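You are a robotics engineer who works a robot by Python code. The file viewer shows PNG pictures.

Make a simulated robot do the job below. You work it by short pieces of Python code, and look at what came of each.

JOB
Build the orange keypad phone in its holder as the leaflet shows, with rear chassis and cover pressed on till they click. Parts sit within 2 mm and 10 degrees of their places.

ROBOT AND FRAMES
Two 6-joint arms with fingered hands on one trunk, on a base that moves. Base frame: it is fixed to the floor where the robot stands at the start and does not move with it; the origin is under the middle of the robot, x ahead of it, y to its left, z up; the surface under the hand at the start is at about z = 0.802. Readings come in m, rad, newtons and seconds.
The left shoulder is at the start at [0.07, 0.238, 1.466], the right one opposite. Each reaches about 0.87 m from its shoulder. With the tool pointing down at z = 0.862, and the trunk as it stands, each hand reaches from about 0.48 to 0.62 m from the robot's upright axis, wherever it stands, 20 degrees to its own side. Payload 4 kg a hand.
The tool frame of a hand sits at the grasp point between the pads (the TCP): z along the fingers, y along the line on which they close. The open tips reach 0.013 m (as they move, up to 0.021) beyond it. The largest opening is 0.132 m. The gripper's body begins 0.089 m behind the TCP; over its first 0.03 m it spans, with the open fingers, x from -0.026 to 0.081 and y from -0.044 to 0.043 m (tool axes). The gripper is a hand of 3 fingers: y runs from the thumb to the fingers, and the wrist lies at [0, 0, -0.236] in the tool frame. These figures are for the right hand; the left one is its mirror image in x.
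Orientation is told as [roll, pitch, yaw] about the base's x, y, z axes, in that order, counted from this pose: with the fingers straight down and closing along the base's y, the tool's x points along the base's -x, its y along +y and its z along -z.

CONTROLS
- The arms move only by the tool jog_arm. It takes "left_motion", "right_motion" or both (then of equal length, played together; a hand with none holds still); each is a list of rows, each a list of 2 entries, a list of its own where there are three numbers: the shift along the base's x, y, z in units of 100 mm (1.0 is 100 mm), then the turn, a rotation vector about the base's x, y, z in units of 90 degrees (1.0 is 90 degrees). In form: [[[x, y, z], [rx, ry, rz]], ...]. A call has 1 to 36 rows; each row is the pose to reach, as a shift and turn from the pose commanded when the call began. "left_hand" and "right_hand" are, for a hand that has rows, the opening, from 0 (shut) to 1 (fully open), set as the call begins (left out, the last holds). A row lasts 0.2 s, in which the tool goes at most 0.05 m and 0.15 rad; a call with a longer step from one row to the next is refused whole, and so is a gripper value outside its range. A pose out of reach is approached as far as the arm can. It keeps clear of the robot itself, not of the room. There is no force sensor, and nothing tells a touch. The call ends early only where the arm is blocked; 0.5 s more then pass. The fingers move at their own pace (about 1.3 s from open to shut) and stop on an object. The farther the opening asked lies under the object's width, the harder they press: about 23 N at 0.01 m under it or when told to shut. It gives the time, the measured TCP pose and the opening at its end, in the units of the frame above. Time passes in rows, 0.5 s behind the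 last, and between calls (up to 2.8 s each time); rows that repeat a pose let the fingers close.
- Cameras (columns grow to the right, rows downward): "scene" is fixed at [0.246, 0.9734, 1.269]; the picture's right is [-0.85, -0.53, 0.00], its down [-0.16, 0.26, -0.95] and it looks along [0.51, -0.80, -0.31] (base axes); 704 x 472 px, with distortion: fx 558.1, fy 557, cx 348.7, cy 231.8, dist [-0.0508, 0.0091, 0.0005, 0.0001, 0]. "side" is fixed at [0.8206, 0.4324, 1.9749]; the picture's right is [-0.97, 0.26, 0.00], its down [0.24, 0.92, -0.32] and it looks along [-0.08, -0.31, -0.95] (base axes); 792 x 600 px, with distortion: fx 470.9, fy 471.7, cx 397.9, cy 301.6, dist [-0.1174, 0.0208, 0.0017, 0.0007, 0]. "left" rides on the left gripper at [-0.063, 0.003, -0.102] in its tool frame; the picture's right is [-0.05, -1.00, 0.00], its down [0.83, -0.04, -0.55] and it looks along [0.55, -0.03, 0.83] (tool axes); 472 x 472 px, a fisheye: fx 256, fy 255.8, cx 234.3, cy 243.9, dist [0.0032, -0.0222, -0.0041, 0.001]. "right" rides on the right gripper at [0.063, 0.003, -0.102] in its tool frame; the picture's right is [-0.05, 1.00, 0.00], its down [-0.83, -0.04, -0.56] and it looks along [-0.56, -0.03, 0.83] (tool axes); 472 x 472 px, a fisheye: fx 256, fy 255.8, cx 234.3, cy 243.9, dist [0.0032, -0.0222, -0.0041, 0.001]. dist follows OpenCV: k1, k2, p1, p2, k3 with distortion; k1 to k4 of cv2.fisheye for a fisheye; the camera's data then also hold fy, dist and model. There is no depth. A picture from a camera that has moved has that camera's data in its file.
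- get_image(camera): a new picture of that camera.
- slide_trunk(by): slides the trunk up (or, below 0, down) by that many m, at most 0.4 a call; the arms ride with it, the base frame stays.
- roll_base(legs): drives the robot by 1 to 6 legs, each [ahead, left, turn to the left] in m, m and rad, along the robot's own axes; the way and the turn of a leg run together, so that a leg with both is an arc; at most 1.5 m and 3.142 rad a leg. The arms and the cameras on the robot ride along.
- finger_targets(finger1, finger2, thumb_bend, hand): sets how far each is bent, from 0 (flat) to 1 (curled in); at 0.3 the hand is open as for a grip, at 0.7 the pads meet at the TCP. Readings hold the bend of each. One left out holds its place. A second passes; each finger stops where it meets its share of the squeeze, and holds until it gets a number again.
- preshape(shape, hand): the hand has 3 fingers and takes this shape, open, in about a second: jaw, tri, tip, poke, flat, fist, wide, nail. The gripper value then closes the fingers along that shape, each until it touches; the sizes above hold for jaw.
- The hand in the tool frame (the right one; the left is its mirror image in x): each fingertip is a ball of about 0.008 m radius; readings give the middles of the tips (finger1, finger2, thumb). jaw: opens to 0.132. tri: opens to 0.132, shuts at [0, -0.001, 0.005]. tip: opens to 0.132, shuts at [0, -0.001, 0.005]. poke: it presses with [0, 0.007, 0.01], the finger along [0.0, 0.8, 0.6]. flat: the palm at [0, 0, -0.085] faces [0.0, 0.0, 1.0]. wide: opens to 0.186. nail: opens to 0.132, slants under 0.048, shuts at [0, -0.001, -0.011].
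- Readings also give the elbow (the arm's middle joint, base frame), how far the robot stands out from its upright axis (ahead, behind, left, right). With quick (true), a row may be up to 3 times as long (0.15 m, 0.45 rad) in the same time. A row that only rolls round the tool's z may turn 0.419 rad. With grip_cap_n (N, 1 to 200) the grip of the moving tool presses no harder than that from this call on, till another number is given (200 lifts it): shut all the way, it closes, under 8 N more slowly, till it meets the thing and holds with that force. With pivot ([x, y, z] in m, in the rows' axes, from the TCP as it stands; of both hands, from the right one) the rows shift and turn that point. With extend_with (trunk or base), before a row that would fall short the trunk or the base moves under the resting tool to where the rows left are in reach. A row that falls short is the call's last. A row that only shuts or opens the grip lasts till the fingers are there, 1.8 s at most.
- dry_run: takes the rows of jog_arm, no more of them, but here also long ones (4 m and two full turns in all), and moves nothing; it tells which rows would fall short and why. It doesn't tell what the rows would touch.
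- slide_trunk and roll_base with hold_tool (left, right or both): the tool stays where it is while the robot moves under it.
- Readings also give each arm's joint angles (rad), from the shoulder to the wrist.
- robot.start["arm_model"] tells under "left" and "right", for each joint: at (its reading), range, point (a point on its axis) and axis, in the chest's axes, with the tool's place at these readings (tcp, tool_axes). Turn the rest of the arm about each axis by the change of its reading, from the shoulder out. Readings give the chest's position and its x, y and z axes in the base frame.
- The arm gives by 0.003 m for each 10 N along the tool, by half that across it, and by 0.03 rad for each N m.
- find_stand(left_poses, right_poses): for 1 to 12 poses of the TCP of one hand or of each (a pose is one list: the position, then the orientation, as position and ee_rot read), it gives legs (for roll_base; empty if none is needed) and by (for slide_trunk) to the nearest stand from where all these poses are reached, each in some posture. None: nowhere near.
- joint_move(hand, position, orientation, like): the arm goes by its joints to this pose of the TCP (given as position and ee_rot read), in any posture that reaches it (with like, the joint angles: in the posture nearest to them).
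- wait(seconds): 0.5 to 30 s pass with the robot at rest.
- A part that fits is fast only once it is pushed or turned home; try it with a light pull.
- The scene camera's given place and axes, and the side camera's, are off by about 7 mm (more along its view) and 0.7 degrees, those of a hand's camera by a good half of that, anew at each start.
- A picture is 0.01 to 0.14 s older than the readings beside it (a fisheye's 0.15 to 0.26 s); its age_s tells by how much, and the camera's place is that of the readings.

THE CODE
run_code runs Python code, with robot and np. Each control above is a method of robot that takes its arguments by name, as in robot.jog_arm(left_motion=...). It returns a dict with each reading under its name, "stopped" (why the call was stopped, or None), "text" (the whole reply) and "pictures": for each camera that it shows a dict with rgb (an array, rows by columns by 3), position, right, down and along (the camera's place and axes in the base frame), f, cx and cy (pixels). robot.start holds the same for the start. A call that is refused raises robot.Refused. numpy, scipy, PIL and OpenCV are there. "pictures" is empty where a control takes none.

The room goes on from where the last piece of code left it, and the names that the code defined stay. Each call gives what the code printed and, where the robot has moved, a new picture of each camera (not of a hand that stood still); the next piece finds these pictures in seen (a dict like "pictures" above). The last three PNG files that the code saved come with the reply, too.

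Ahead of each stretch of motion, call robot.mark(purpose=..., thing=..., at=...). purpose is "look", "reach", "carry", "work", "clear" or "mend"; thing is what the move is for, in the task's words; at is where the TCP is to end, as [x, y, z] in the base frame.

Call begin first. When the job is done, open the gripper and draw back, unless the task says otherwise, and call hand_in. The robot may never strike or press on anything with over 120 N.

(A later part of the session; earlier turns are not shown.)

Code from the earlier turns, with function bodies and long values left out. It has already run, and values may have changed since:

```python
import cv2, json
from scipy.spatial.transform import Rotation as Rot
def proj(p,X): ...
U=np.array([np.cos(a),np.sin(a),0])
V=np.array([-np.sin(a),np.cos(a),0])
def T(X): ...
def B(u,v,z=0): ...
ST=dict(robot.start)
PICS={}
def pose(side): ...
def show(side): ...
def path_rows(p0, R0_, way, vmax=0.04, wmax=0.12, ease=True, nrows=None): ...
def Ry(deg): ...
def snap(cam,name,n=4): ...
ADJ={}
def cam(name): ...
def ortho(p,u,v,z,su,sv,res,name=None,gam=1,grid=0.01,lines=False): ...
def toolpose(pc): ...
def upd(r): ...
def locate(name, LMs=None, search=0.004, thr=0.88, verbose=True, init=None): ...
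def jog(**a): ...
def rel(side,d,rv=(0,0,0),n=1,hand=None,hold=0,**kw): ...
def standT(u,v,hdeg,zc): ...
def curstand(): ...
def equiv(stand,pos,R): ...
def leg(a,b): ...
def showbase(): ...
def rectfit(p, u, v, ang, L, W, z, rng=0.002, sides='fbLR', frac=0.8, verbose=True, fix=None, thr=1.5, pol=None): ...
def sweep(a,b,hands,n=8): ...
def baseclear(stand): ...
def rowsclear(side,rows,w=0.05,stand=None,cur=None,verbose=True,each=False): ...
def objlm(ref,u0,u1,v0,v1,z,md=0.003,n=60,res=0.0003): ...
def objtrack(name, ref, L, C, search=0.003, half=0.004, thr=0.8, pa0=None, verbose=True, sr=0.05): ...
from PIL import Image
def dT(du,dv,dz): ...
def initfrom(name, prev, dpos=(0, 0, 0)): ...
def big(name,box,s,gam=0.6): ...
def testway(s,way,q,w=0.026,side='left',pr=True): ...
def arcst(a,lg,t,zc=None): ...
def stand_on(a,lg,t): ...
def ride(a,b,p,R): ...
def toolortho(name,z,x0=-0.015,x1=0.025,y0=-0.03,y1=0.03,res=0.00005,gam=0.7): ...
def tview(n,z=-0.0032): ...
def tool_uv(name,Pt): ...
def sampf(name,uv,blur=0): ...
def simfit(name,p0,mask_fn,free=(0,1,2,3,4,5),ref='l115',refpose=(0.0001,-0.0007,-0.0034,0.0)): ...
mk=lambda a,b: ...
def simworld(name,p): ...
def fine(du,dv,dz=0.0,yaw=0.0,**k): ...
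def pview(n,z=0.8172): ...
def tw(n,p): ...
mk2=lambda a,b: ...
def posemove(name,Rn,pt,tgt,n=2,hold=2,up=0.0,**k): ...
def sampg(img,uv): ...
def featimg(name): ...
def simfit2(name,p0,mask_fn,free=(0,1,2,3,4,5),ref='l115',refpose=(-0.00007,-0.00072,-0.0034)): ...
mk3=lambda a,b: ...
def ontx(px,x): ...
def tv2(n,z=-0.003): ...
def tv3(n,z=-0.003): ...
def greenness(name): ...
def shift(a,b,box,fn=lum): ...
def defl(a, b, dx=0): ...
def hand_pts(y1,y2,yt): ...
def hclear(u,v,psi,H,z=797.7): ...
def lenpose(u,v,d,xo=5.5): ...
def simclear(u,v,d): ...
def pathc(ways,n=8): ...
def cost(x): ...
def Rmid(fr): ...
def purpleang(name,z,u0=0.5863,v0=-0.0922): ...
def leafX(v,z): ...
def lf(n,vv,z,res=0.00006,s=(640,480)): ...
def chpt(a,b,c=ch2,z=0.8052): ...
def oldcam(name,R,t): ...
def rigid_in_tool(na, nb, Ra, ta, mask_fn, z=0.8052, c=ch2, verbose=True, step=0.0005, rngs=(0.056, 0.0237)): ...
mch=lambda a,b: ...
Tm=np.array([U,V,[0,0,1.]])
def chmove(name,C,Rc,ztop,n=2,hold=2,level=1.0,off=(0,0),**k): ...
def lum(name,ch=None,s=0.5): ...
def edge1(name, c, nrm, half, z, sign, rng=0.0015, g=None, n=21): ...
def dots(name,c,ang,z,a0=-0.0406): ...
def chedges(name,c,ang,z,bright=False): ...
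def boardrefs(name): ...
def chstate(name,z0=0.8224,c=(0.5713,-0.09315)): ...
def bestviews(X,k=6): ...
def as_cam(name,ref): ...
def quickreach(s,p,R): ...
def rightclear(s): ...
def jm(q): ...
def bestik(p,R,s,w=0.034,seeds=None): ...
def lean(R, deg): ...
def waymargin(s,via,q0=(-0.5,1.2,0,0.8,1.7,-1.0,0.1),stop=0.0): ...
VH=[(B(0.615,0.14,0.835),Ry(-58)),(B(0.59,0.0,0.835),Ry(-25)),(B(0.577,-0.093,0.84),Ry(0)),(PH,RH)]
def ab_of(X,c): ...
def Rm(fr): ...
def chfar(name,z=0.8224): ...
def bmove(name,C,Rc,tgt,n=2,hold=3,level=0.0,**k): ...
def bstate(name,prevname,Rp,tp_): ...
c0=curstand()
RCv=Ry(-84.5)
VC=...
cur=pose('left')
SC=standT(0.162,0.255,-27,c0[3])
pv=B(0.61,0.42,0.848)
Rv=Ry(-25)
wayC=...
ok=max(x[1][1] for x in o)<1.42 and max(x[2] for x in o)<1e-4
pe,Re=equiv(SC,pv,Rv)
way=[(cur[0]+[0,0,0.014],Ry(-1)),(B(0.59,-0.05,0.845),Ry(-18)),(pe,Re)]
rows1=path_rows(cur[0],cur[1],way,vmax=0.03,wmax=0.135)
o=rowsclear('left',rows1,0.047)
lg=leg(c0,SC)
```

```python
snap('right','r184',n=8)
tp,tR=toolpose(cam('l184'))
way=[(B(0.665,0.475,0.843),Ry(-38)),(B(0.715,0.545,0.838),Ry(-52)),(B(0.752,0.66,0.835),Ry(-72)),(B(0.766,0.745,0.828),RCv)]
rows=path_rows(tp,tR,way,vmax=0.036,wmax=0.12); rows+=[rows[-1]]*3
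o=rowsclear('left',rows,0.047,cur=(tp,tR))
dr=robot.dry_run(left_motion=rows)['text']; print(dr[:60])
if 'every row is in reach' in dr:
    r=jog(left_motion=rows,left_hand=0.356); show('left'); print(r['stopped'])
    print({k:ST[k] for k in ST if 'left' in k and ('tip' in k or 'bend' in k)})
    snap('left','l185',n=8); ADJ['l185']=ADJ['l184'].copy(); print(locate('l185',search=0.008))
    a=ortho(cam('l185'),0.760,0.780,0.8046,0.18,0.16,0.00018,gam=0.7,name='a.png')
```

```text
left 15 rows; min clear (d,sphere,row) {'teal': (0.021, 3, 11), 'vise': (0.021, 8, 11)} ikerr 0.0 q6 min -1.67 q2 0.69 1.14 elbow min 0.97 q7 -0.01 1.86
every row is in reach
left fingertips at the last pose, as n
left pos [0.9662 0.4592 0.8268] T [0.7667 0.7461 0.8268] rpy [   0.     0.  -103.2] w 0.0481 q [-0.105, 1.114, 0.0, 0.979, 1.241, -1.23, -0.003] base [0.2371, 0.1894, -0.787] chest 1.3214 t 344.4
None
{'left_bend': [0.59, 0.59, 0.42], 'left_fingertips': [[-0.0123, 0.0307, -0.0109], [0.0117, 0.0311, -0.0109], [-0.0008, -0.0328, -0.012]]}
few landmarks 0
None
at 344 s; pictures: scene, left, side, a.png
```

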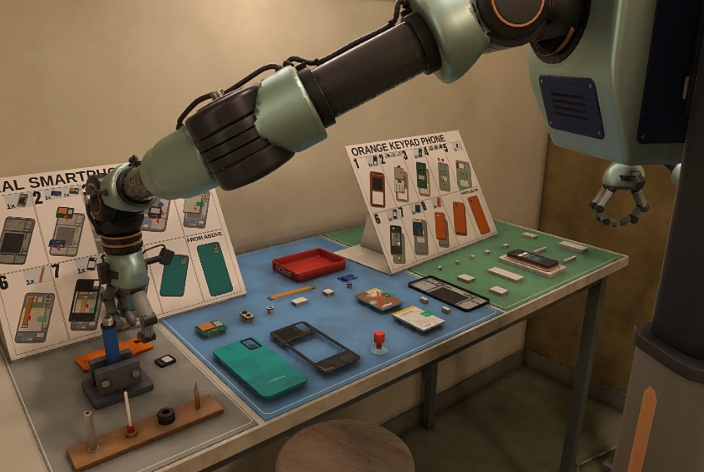

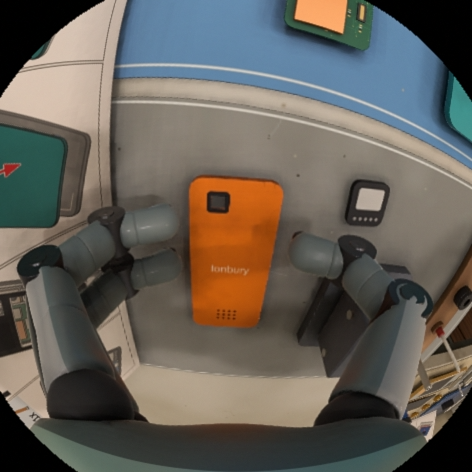

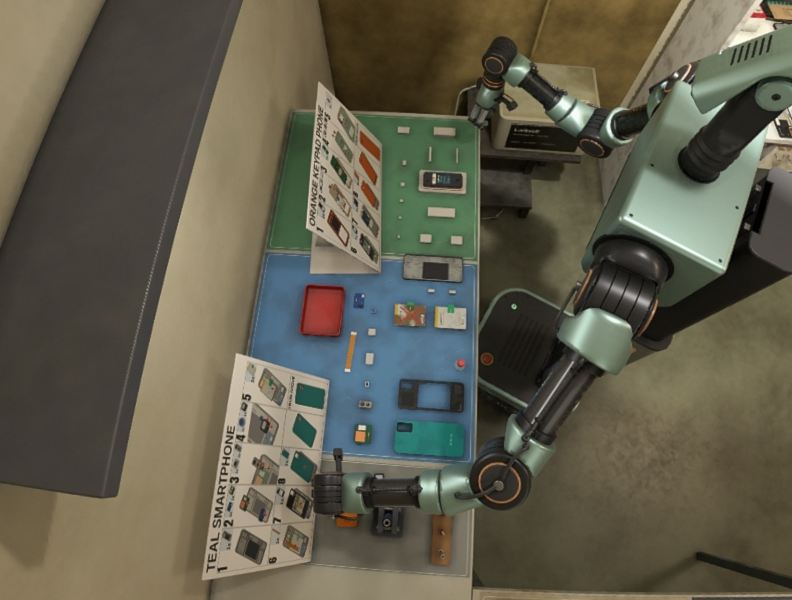

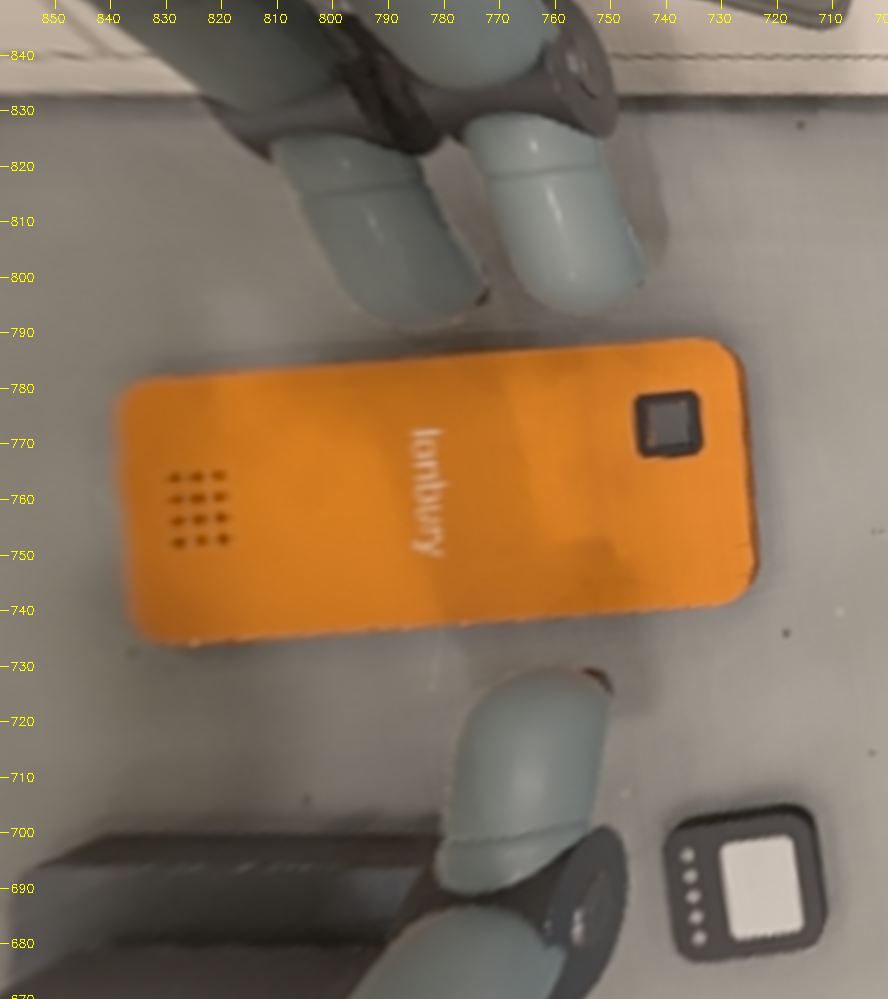

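```python
ZC=0.8040
cv_=rectfit(cam('l185'),0.7615,0.7815,-86,0.1135,0.0478,ZC,rng=0.002,frac=.65)
print((T(cam('l185')['position'])*1e3).round(1))
a=ortho(cam('l185'),0.765,0.733,ZC,0.06,0.04,0.00006,gam=0.9,grid=0.005)
b=cv2.resize(seen['scene']['rgb'][305:385,85:185],None,fx=8,fy=8,interpolation=cv2.INTER_LANCZOS4)
Image.fromarray(a).save('a.png'); Image.fromarray(b).save('b.png')
Image.fromarray(big('r184',(370,85,472,250),6,0.7)).save('c.png')
```

```text
rect u 761.29 v 782.22 ang -85.87 L 112.80 W 48.42 {'f': 25, 'b': 16, 'L': 23, 'R': 24}
[772.5 685.3 926.1]
at 344 s; pictures: a.png, b.png, c.png
```

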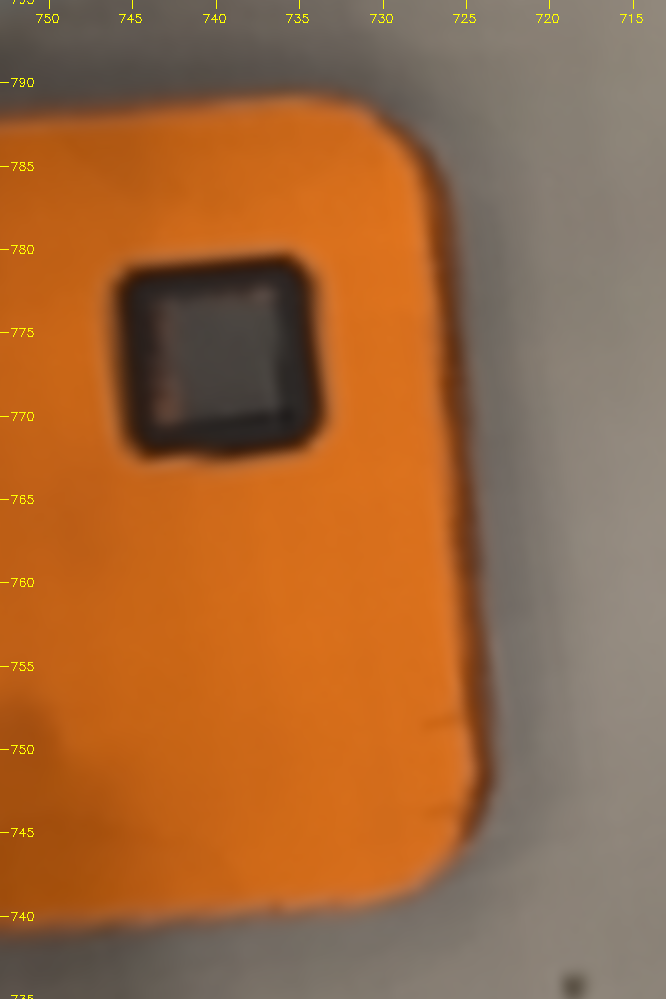

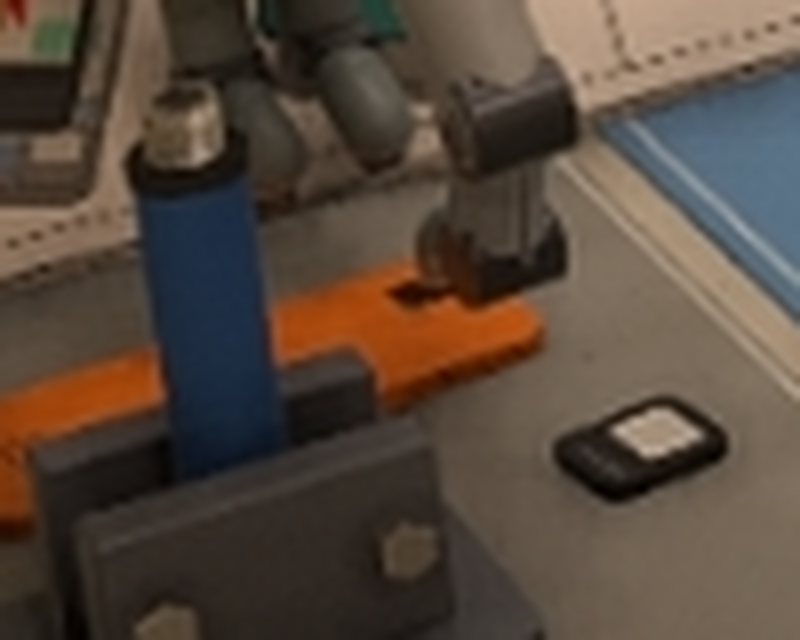

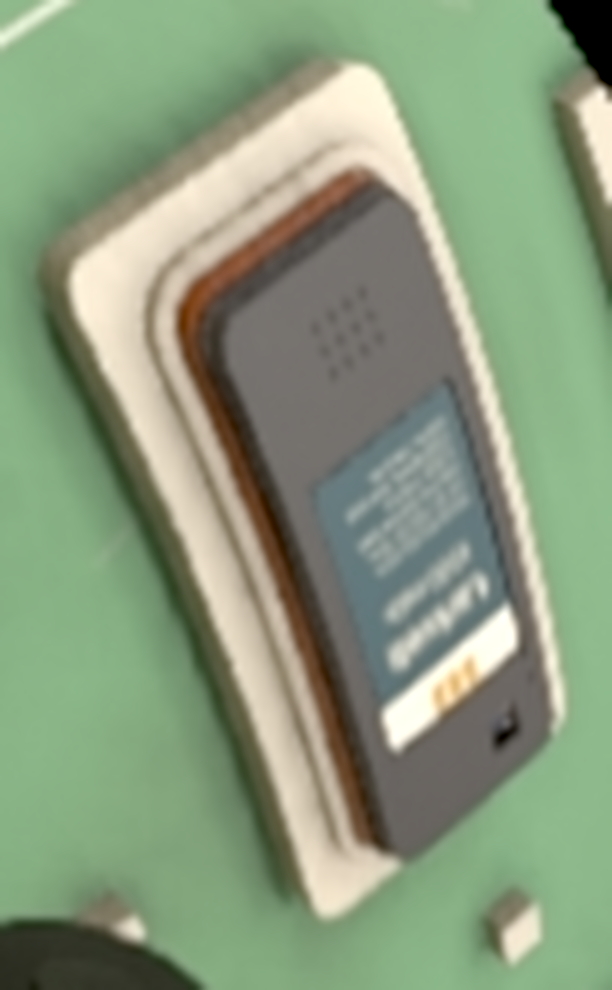

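```python
PICS['tmp']=PICS['l185']; ADJ['tmp']=ADJ['l185'].copy(); initfrom('l185','tmp',[0,0,0.0015]); PICS.pop('tmp'); ADJ.pop('tmp')
ZC=0.8042
def ridge(name,c,z):
    t=np.radians(c[2]); A=np.array([np.cos(t),np.sin(t)]); Bv=np.array([-A[1],A[0]]); c0_=np.array(c[:2]); g=lum(name,(1,0,-1)); R={}
    R['f']=0.0565+edge1(name,c0_+A*0.0565,A,0.012,z,-1,g=g,rng=.002); R['b']=-0.0565+edge1(name,c0_-A*0.0565,A,0.012,z,+1,g=g,rng=.002)
    for nm,a in(('1',0.035),('2',-0.035)):
        R['L'+nm]=0.0245+edge1(name,c0_+A*a+Bv*0.0245,Bv,0.008,z,-1,g=g,rng=.002); R['R'+nm]=-0.0245+edge1(name,c0_+A*a-Bv*0.0245,Bv,0.008,z,+1,g=g,rng=.002)
    return {k:round(float(v)*1e3,2) for k,v in R.items()}
cv_=rectfit(cam('l185'),*cv_,ZC,rng=0.002,frac=.65); E=ridge('l185',cv_,ZC); print(E)
t=np.radians(cv_[2]); da=(E['f']+E['b'])/2e3; db=(E['L1']+E['R1']+E['L2']+E['R2'])/4e3; dang=np.degrees(((E['L1']+E['R1'])-(E['L2']+E['R2']))/2/70)
cv_=(cv_[0]+da*np.cos(t)-db*np.sin(t),cv_[1]+da*np.sin(t)+db*np.cos(t),cv_[2]+dang,(E['f']-E['b'])/1e3,(E['L1']-E['R1']+E['L2']-E['R2'])/2e3); print(np.round(cv_,4))
CC=B(cv_[0],cv_[1],ZC)
LC=[]
for l in objlm('l185',0.73,0.793,0.72,0.845,ZC,md=0.0025,n=90,res=0.00025):
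    a,b=ab_of(l['X'],cv_)
    if (abs(a)<0.006 and abs(b)<0.013) or (-0.049<a<-0.035 and abs(b)<0.008) or (0.035<a<0.051 and 0.001<b<0.017): LC.append(l)
print(len(LC))
LMC=[]
for u,v in ((0.7357,0.7187),(0.8273,0.7158),(0.7396,0.7088),(0.714,0.703),(0.7058,0.805),(0.732,0.8365)):
    X=B(u,v,0.8046); uv=proj(cam('l185'),X); 
tp,tR=toolpose(cam('l185')); Rn=Ry(cv_[2]); pn=CC-Rn@np.array([0.006,-0.0008,-0.0005]); print(T(pn))
rows=path_rows(tp,tR,[(pn+[0,0,0.008],Rn),(pn,Rn)],vmax=0.009); rows+=[rows[-1]]*3
o=rowsclear('left',rows,0.047,cur=(tp,tR))
r=jog(left_motion=rows); show('left'); print(r['stopped'])
snap('left','l186',n=8); ADJ['l186']=ADJ['l185'].copy()
Cc1,Rc1,tc1=objtrack('l186','l185',LC,CC,search=0.005,pa0=cam('l186'),half=0.004,thr=.7)
a=ortho(cam('l186'),0.760,0.780,ZC,0.16,0.14,0.00016,gam=0.7,name='a.png')
```

```text
rect u 761.17 v 783.24 ang -85.87 L 114.00 W 48.96 {'f': 25, 'b': 16, 'L': 23, 'R': 24}
{'f': 57.4, 'b': -57.1, 'L1': 24.56, 'R1': -24.4, 'L2': 24.4, 'R2': -24.49}
[  0.7612   0.7831 -85.7713   0.1145   0.0489]
39
[0.7624 0.7772 0.8037]
left 10 rows; min clear (d,sphere,row) {'teal': (0.012, 3, 6), 'vise': (-0.0, 8, 3)} ikerr 0.0 q6 min -1.24 q2 1.03 1.09 elbow min 0.71 q7 -0.22 -0.05
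left pos [0.9753 0.4871 0.8078] T [0.7663 0.7754 0.8078] rpy [   0.     0.3 -104.3] w 0.0481 q [0.037, 1.049, 0.0, 0.761, 1.164, -1.225, -0.19] base [0.2371, 0.1894, -0.787] chest 1.3214 t 347.3
None
l186 n 38 med 0.12 centre [761.92 783.04 804.92] rot(u,v,z) [-0.07 -0.3  -0.03] in tool [ 5.99 -1.94  2.33]
at 347 s; pictures: scene, left, side, a.png
```

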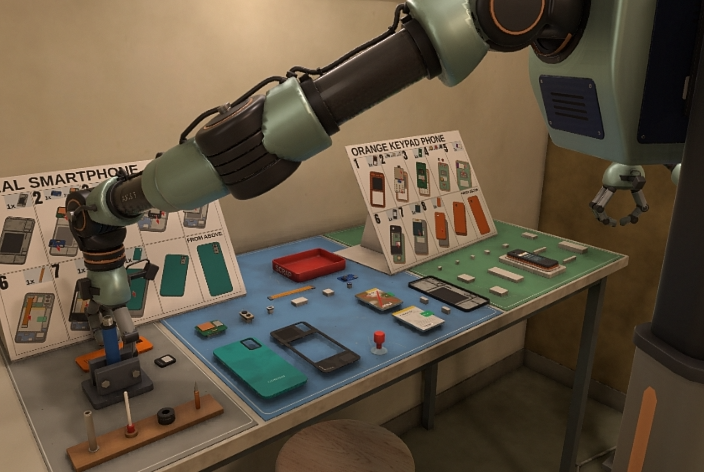

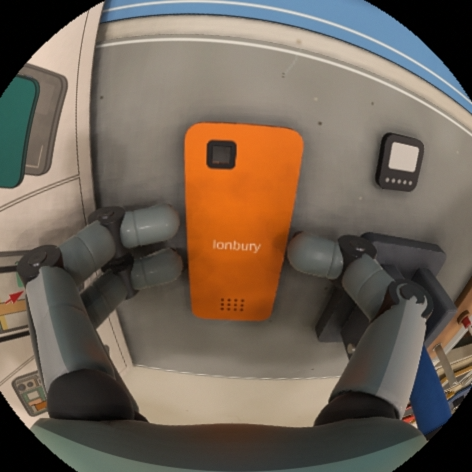

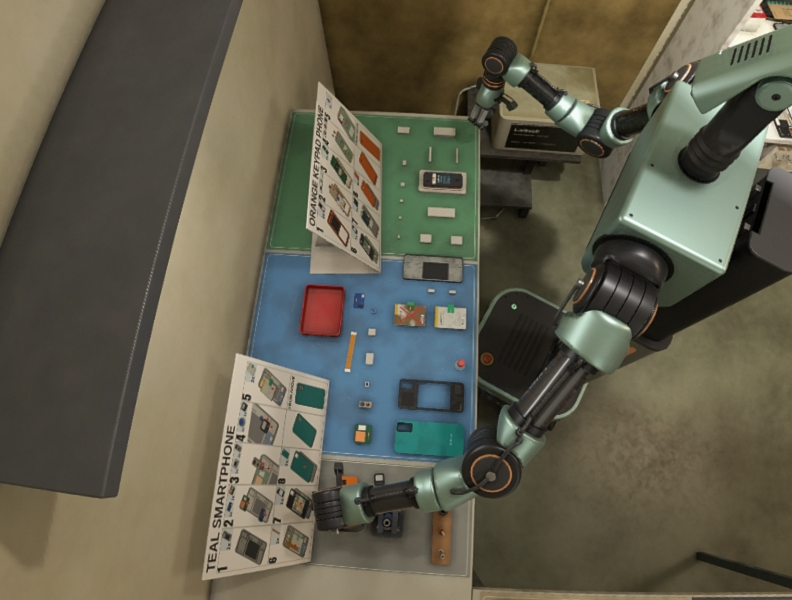

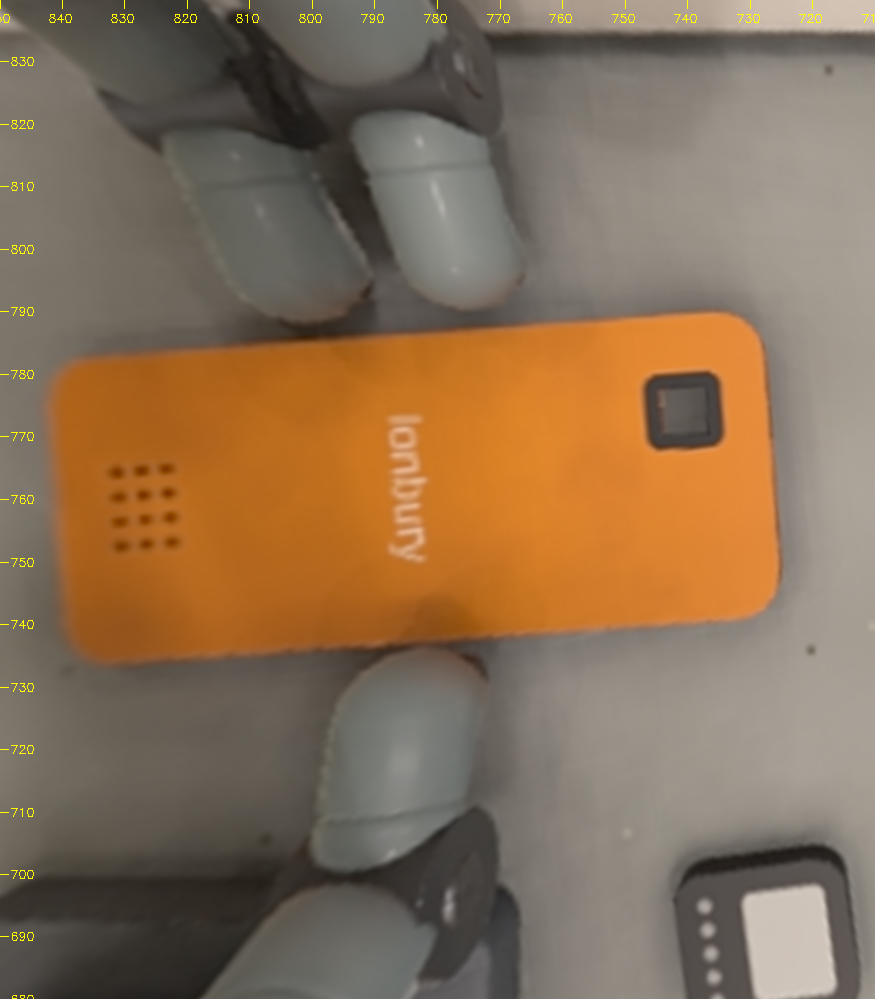

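```python
print(T(toolpose(cam('l185'))[0]),T(toolpose(cam('l186'))[0]))
PICS['tmp']=PICS['l186']; ADJ['tmp']=ADJ['l186'].copy(); PICS.pop('tmp'); ADJ.pop('tmp')
locate('l186',LMs=LC,search=0.003,thr=0.7)
tp,tR=toolpose(cam('l186')); Rn=Ry(cv_[2]); pn=CC-Rn@np.array([0.006,-0.0008,-0.0055]); d=pn-tp; rv=Rot.from_matrix(Rn@tR.T).as_rotvec(); print((Tm@d*1e3).round(2),np.degrees(Tm@rv).round(2))
rows=[[((np.array([d[0],d[1],0])+np.array([0,0,d[2]*f]))/0.1).tolist(),[0,0,rv[2]/(np.pi/2)]] for f in (0.25,0.65,1,1,1,1)]
r=jog(left_motion=rows); show('left')
snap('left','l187',n=8); ADJ['l187']=ADJ['l186'].copy()
Cc2,Rc2,tc2=objtrack('l187','l185',LC,CC,search=0.004,pa0=cam('l187'),half=0.004,thr=.7)
a=ortho(cam('l187'),0.760,0.780,ZC,0.16,0.14,0.00016,gam=0.7,name='a.png')
```

```text
[0.7643 0.7468 0.8253] [0.7643 0.7772 0.8072]
l186 n 39 med 0.1 adj [ 0.0009  0.0007  0.0027 -0.0013 -0.0012 -0.0017] tool T [0.7636 0.7773 0.8065] rpy [  -0.01    0.13 -104.39]
[-1.15 -0.1  -7.8 ] [-0.13 -0.02 -0.18]
left pos [0.9739 0.4881 0.8011] T [0.7646 0.7759 0.8011] rpy [   0.1    0.2 -104.3] w 0.0481 q [0.058, 1.031, 0.0, 0.731, 1.147, -1.216, -0.209] base [0.2371, 0.1894, -0.787] chest 1.3214 t 348.6
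l187 n 38 med 0.10 centre [762.08 782.61 804.75] rot(u,v,z) [ 0.17 -0.04  0.11] in tool [ 5.31 -0.73 -4.44]
at 349 s; pictures: scene, left, side, a.png
```

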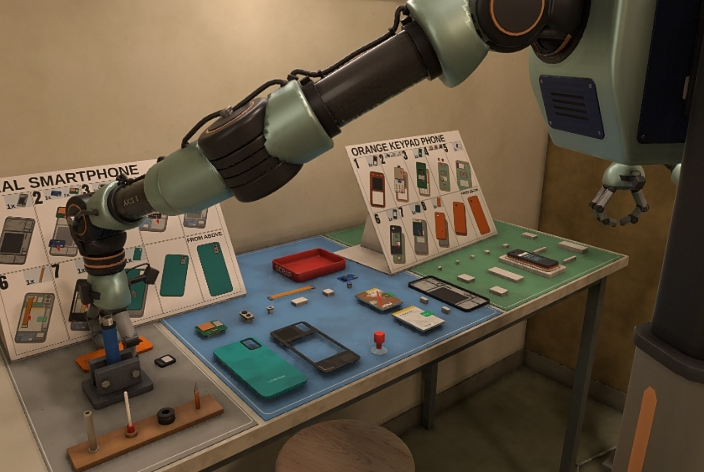

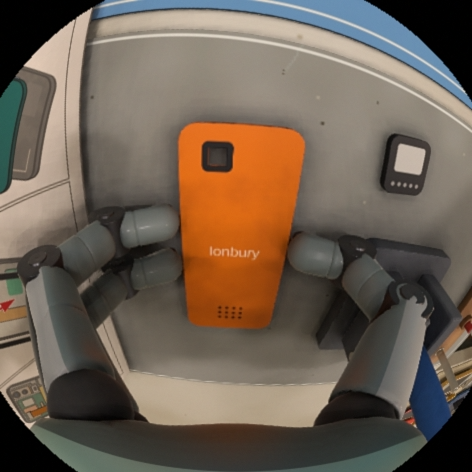

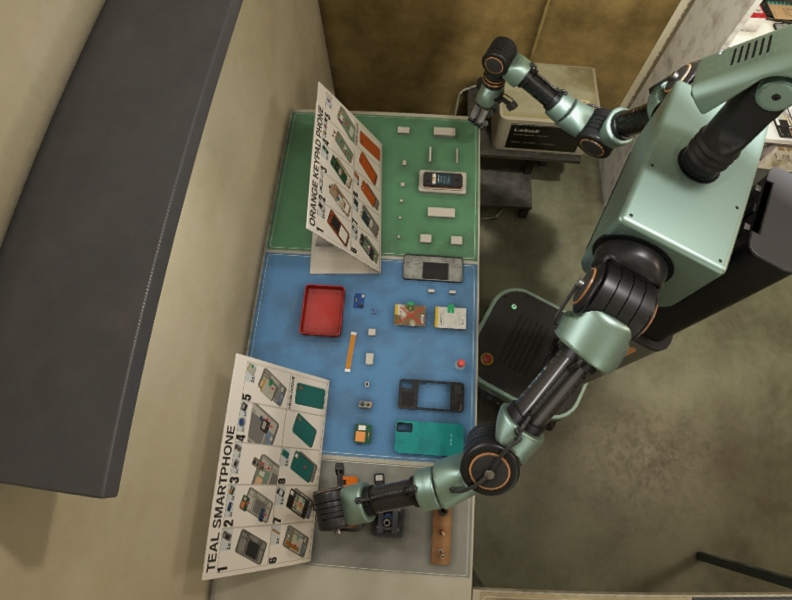

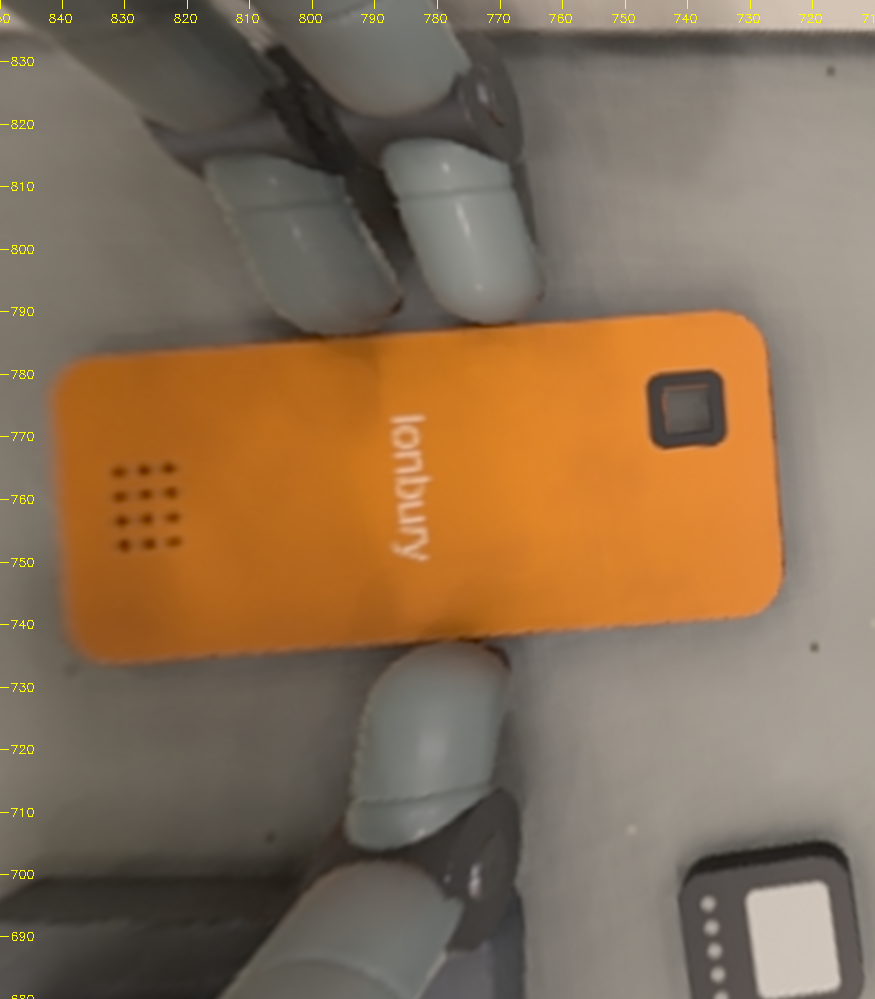

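```python
r=rel('left',[0,0,-0.0016],n=1,hold=0)
r=rel('left',[0,0,0],n=1,hand=0.275,hold=2,grip_cap_n=4)
print({k:ST[k] for k in ST if 'left' in k and ('tip' in k or 'bend' in k)})
snap('left','l188',n=6); ADJ['l188']=ADJ['l186'].copy()
Cc3,Rc3,tc3=objtrack('l188','l185',LC,CC,search=0.004,pa0=oldcam('l187',Rc2,tc2),half=0.004,thr=.7)
robot.mark(purpose='carry',thing='cover',at=B(0.577,-0.0933,0.821).tolist())
r=rel('left',dT(0,-0.002,0.007),n=2,hold=4)
print({k:ST[k] for k in ST if 'left' in k and ('tip' in k or 'bend' in k)})
snap('left','l189',n=6); ADJ['l189']=ADJ['l186'].copy()
Cc4,Rc4,tc4=objtrack('l189','l185',LC,CC,search=0.005,pa0=oldcam('l188',Rc3,tc3),half=0.004,thr=.7)
a=np.hstack([cv2.resize(PICS[n]['rgb'][105:345,140:340],None,fx=3,fy=3,interpolation=cv2.INTER_LANCZOS4) for n in('l188','l189')]); Image.fromarray(a).save('a.png')
```

```text
left pos [0.9748 0.4871 0.8   ] T [0.7658 0.7753 0.8   ] rpy [   0.1    0.2 -104.3] w 0.0481 q [0.07, 1.026, 0.0, 0.719, 1.138, -1.216, -0.215] base [0.2371, 0.1894, -0.787] chest 1.3215 t 349.2
left pos [0.9747 0.487  0.8   ] T [0.7658 0.7751 0.8   ] rpy [   0.1    0.3 -104.3] w 0.0422 q [0.07, 1.026, 0.0, 0.721, 1.138, -1.216, -0.215] base [0.2371, 0.1894, -0.787] chest 1.3214 t 350.1
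{'left_bend': [0.62, 0.62, 0.42], 'left_fingertips': [[-0.0123, 0.0294, -0.011], [0.0125, 0.0286, -0.0118], [0.0003, -0.0312, -0.0126]]}
l188 n 38 med 0.15 centre [761.55 783.27 804.3 ] rot(u,v,z) [0.08 0.05 0.34] in tool [ 5.78 -1.59 -5.36]
left pos [0.9743 0.4877 0.8064] T [0.7652 0.7757 0.8064] rpy [   0.     0.2 -104.3] w 0.0404 q [0.028, 1.047, 0.0, 0.77, 1.168, -1.222, -0.183] base [0.2371, 0.1894, -0.787] chest 1.3214 t 351.4
{'left_bend': [0.62, 0.62, 0.43], 'left_fingertips': [[-0.0118, 0.0282, -0.0114], [0.0113, 0.0278, -0.0113], [-0.0006, -0.0302, -0.0125]]}
l189 n 38 med 0.12 centre [761.94 782.74 807.45] rot(u,v,z) [-0.84  1.6   0.51] in tool [ 6.14 -0.78 -2.8 ]
at 351 s; pictures: scene, left, side, a.png
```

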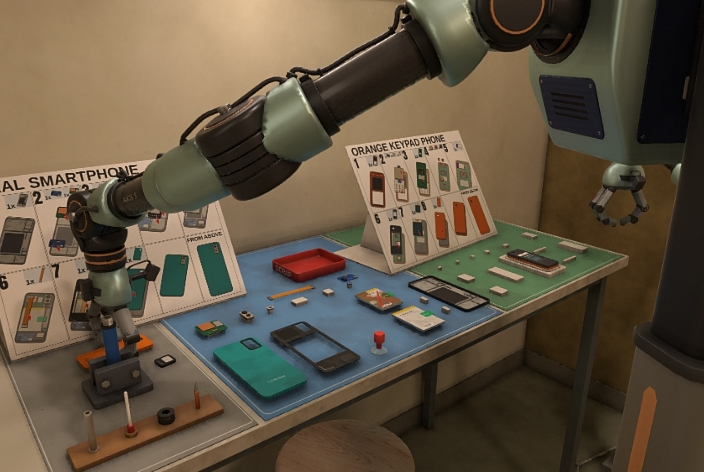

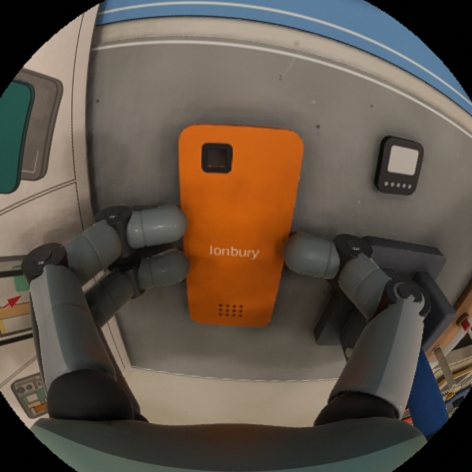

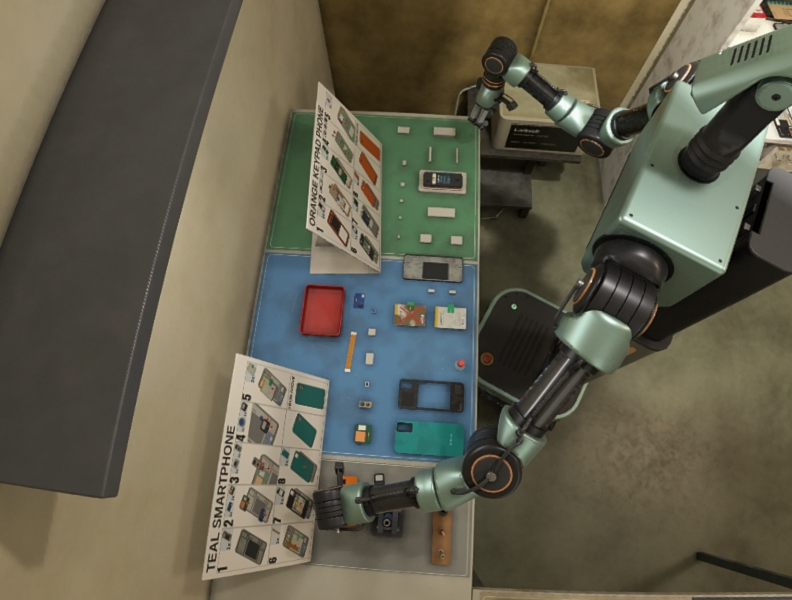

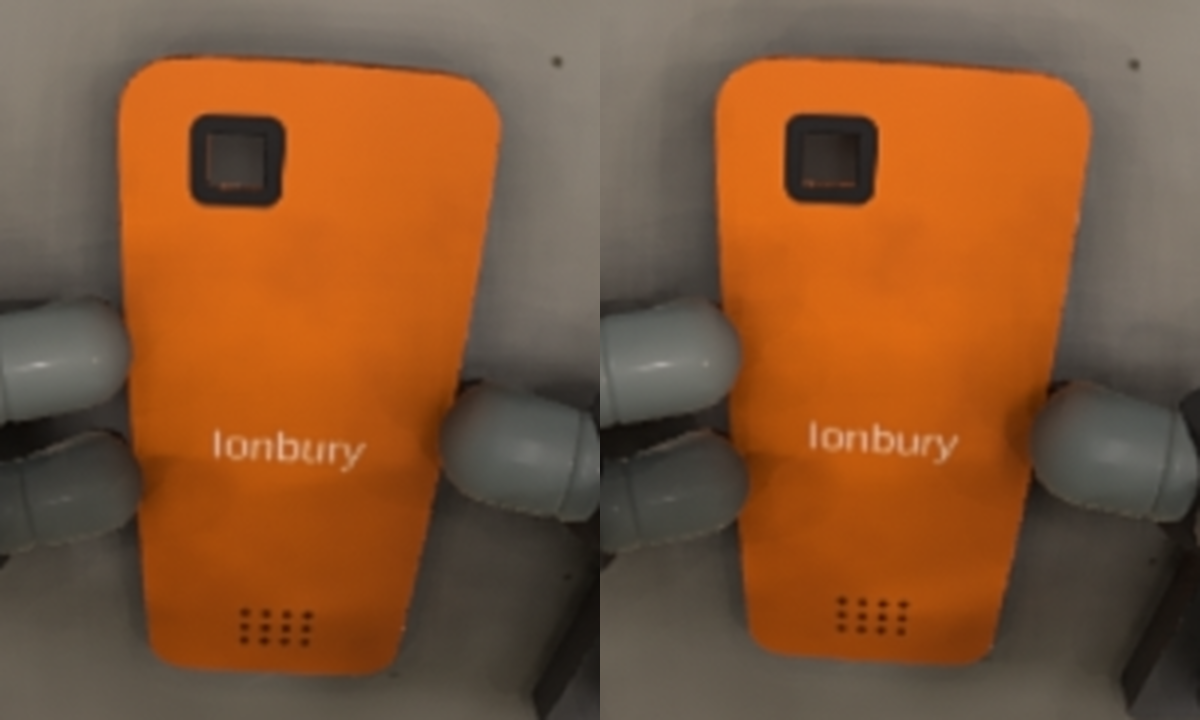

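```python
tp,tR=toolpose(cam('l189')); print(T(tp))
way=[(B(0.765,0.755,0.818),Ry(-85.6)),(B(0.756,0.67,0.826),Ry(-82)),(B(0.72,0.55,0.826),Ry(-58)),(B(0.662,0.47,0.826),Ry(-40)),(B(0.602,0.405,0.826),Ry(-25))]
rows=path_rows(tp,tR,way,vmax=0.042,wmax=0.135); rows+=[rows[-1]]
print([np.round(Tm@np.array(q[0])*100,1).tolist() for q in rows[:3]])
o=rowsclear('left',rows,0.041,cur=(tp,tR))
dr=robot.dry_run(left_motion=rows)['text']; print(dr[:60])
if 'every row is in reach' in dr:
    r=jog(left_motion=rows); show('left'); print(r['stopped'])
    snap('left','l190',n=6); ADJ['l190']=ADJ['l184'].copy(); locate('l190',search=0.006)
    Cc5,Rc5,tc5=objtrack('l190','l185',LC,CC,search=0.003,pa0=oldcam('l189',Rc4,tc4),half=0.004,thr=.7)
    c0=curstand(); SH=standT(0.185,0.255,-70,c0[3]); lg=leg(c0,SH); print(lg)
    sweep(c0,SH,{'left':pose('left')+(0.041,),'right':pose('right')+(0.013,)},n=8)
    print(waymargin(SH,VH,(-0.4,0.7,0,2.1,0.6,-1.6,1.8))[0])
```

```text
[0.7632 0.7767 0.8046]
[[1.7, -18.8, 12.5], [0.2, -57.7, 18.7], [-5.8, -98.8, 21.3]]
left 13 rows; min clear (d,sphere,row) {'teal': (0.019, 3, 0), 'vise': (0.009, 8, 0)} ikerr 0.0 q6 min -1.73 q2 0.47 1.09 elbow min 0.87 q7 -0.1 1.81
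every row is in reach
left fingertips at the last pose, as n
left pos [0.6984 0.1859 0.8255] T [0.6012 0.4011 0.8255] rpy [  0.1   0.3 -43.9] w 0.038 q [-0.298, 0.471, 0.0, 2.084, 0.456, -1.735, 1.817] base [0.2371, 0.1894, -0.787] chest 1.321 t 355.1
None
l190 n 30 med 0.4 adj [ 0.0012 -0.0011  0.0029 -0.0013 -0.0004 -0.0053] tool T [0.6002 0.4006 0.8245] rpy [ -0.2    0.17 -44.21]
l190 n 38 med 0.12 centre [594.14 402.65 826.3 ] rot(u,v,z) [-0.18  1.25 60.97] in tool [ 6.31 -0.76 -1.74]
[0.015296355367371164, 0.01599356727844616, -0.7628523757709645]
0.0 stool 0.06 [('l', [0.601, 0.401, 0.826], 0.086, 'suction', 1), ('r', [0.461, -0.25, 0.894], 0.271, 'orange_back', 3)]
0.14 stool 0.054 [('l', [0.617, 0.353, 0.826], 0.12, 'suction', 4), ('r', [0.407, -0.278, 0.894], 0.322, 'orange_back', 3)]
0.29 stool 0.059 [('l', [0.628, 0.304, 0.826], 0.104, 'orange', 13), ('r', [0.351, -0.301, 0.894], 0.378, 'orange_back', 3)]
0.43 stool 0.073 [('l', [0.634, 0.254, 0.825], 0.086, 'orange_back', 0), ('r', [0.292, -0.317, 0.894], 0.435, 'orange_back', 6)]
0.57 stool 0.07 [('l', [0.634, 0.204, 0.826], 0.05, 'orange_back', 3), ('r', [0.232, -0.327, 0.894], 0.492, 'orange_back', 6)]
0.71 stool 0.067 [('l', [0.629, 0.154, 0.825], 0.048, 'orange_back', 3), ('r', [0.172, -0.33, 0.894], 0.5, 'rwall', 12)]
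0.86 stool 0.074 [('l', [0.618, 0.105, 0.826], 0.058, 'orange_back', 3), ('r', [0.111, -0.326, 0.894], 0.504, 'rwall', 12)]
1.0 stool 0.085 [('l', [0.602, 0.058, 0.826], 0.075, 'orange_back', 3), ('r', [0.051, -0.316, 0.894], 0.514, 'rwall', 12)]
[0.29, 0.15, 0.13, 0.19]
at 355 s; pictures: scene, left, side
```

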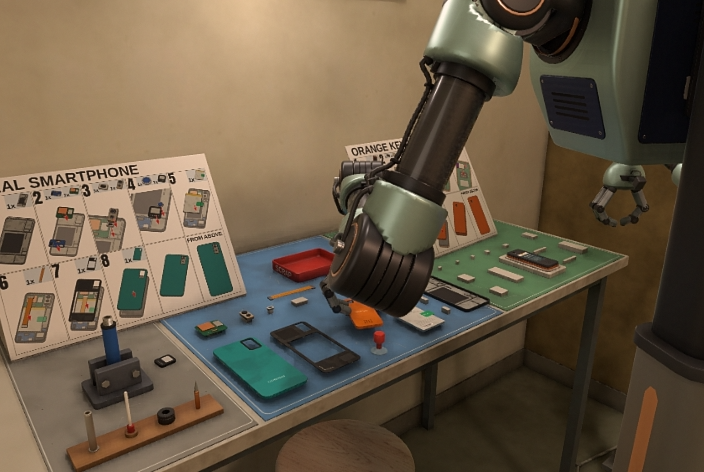

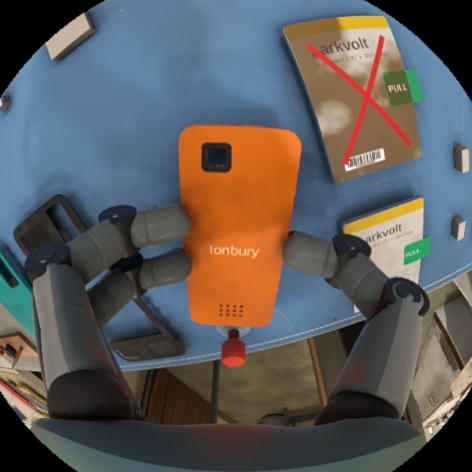

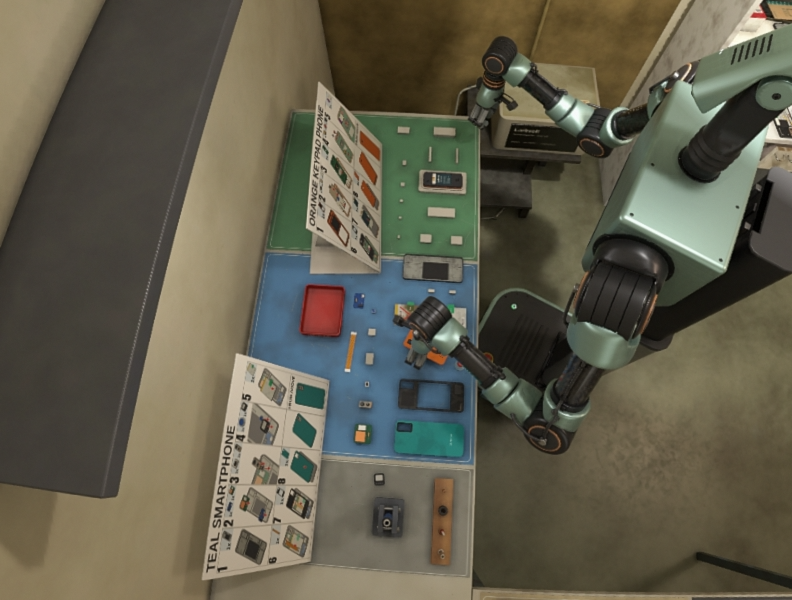

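```python
print({k:ST[k] for k in ST if 'left' in k and ('tip' in k or 'bend' in k)})
a=np.vstack([cv2.resize(PICS[n]['fl'][195:295,150:330],None,fx=6,fy=6,interpolation=cv2.INTER_LANCZOS4) for n in('l189','l190')]); Image.fromarray((255*(np.clip(a,0,255)/255)**.6).astype(np.uint8)).save('a.png')
mc=lambda a,b:((abs(a)<0.005)&(abs(b)<0.013))|((a>-0.049)&(a<-0.035)&(abs(b)<0.008))|((a>0.035)&(a<0.051)&(b>0.001)&(b<0.017)&~((abs(a-0.043)<0.0045)&(abs(b-0.009)<0.0045)))
rigid_in_tool('l189','l190',Rc4,tc4,mc,z=ZC,c=cv_,step=0.0004)
for n,C,R in(('l188',Cc3,Rc3),('l189',Cc4,Rc4),('l190',Cc5,Rc5)):
    tp,tR=toolpose(cam(n)); t=np.radians(cv_[2]); A=np.cos(t)*U+np.sin(t)*V; Bv=np.cross([0,0,1.],A); pin=(C-tp)@tR
    print(n,[((C+R@(A*(pin[0]-x)+Bv*b)-tp)@tR*1e3).round(2).tolist() for x,b in((-0.012,0.0245),(0.012,0.0245),(0,-0.0245))])
```

```text
{'left_bend': [0.63, 0.63, 0.44], 'left_fingertips': [[-0.0112, 0.0262, -0.0116], [0.0126, 0.0275, -0.0112], [0.0002, -0.03, -0.0106]]}
l189 l190 shift in tool mm [ 0.23 -0.01  1.14] rot deg [-1.29  1.2  -0.29]
l188 [[-11.96, 22.94, -5.37], [12.04, 22.9, -5.34], [-0.04, -26.08, -5.39]]
l189 [[-11.89, 23.8, -2.37], [12.11, 23.68, -2.0], [-0.11, -25.24, -3.59]]
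l190 [[-11.74, 23.93, -1.25], [12.26, 23.67, -1.4], [-0.26, -25.19, -2.08]]
at 355 s; pictures: a.png
```

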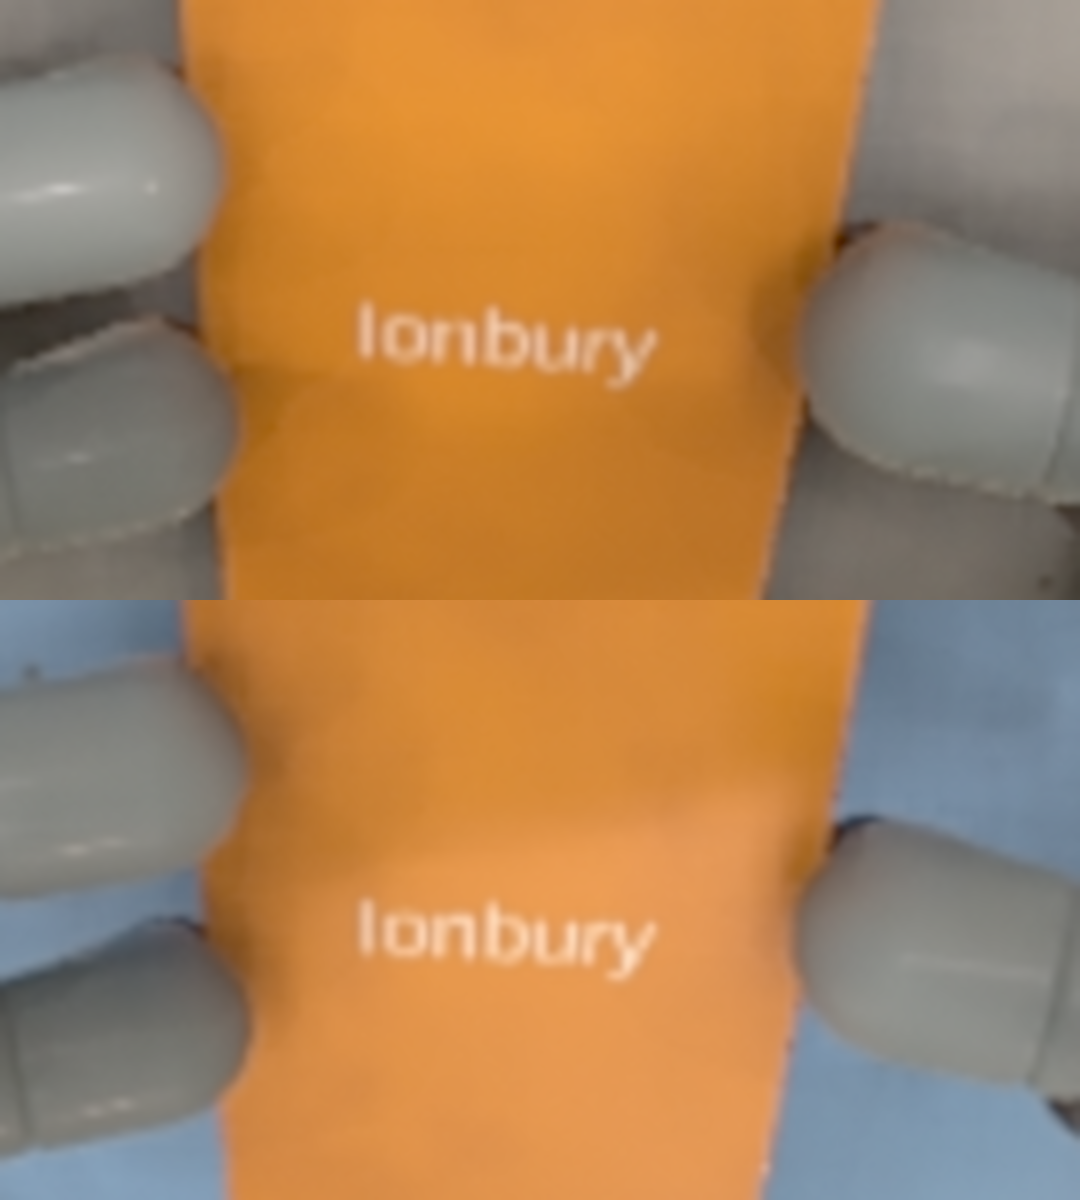

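```python
robot.mark(purpose='mend',thing='cover',at=B(0.602,0.404,0.801).tolist())
tp,tR=toolpose(cam('l190')); d=dT(0.003,0.004,-0.0218); ang=np.radians(33)
rows=[[((np.array([d[0],d[1],0])*g+[0,0,d[2]*f])/0.1).tolist(),[0,0,ang*g/(np.pi/2)]] for f,g in ((0.3,0.24),(0.6,0.49),(0.8,0.74),(0.9,0.99),(1,1),(1,1))]
r=jog(left_motion=rows); show('left')
print({k:ST[k] for k in ST if 'left' in k and ('tip' in k or 'bend' in k)})
r=rel('left',[0,0,0],n=1,hand=0.356,hold=2)
print({k:ST[k] for k in ST if 'left' in k and ('tip' in k or 'bend' in k)})
snap('left','l191',n=8); ADJ['l191']=ADJ['l190'].copy(); locate('l191',search=0.006)
Cc6,Rc6,tc6=objtrack('l191','l185',LC,CC,search=0.005,pa0=oldcam('l190',Rc5,tc5),half=0.004,thr=.7)
a=ortho(cam('l191'),0.597,0.404,0.8042,0.15,0.11,0.00015,gam=0.7,name='a.png')
```

```text
left pos [0.7055 0.1877 0.8051] T [0.6074 0.405  0.8051] rpy [  0.1   0.1 -10.9] w 0.038 q [-0.293, 0.449, 0.0, 2.011, 0.429, -1.677, 2.353] base [0.2371, 0.1894, -0.787] chest 1.321 t 356.7
{'left_bend': [0.63, 0.63, 0.44], 'left_fingertips': [[-0.0112, 0.0262, -0.0116], [0.0126, 0.0275, -0.0112], [0.0002, -0.03, -0.0106]]}
left pos [0.7054 0.1878 0.805 ] T [0.6072 0.4051 0.805 ] rpy [  0.1   0.1 -10.9] w 0.0488 q [-0.293, 0.449, 0.0, 2.011, 0.429, -1.677, 2.353] base [0.2371, 0.1894, -0.787] chest 1.321 t 358.4
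{'left_bend': [0.59, 0.59, 0.42], 'left_fingertips': [[-0.0127, 0.0319, -0.0112], [0.0122, 0.0328, -0.011], [-0.0004, -0.033, -0.0122]]}
l191 n 21 med 0.31 adj [ 0.0011  0.0007  0.0037 -0.0021  0.0022 -0.0026] tool T [0.6057 0.405  0.8033] rpy [  0.19  -0.03 -11.3 ]
l191 n 15 med 0.12 centre [598.46 405.76 803.06] rot(u,v,z) [ 2.    0.15 94.38] in tool [7.04 1.73 0.29]
at 358 s; pictures: scene, left, side, a.png
```

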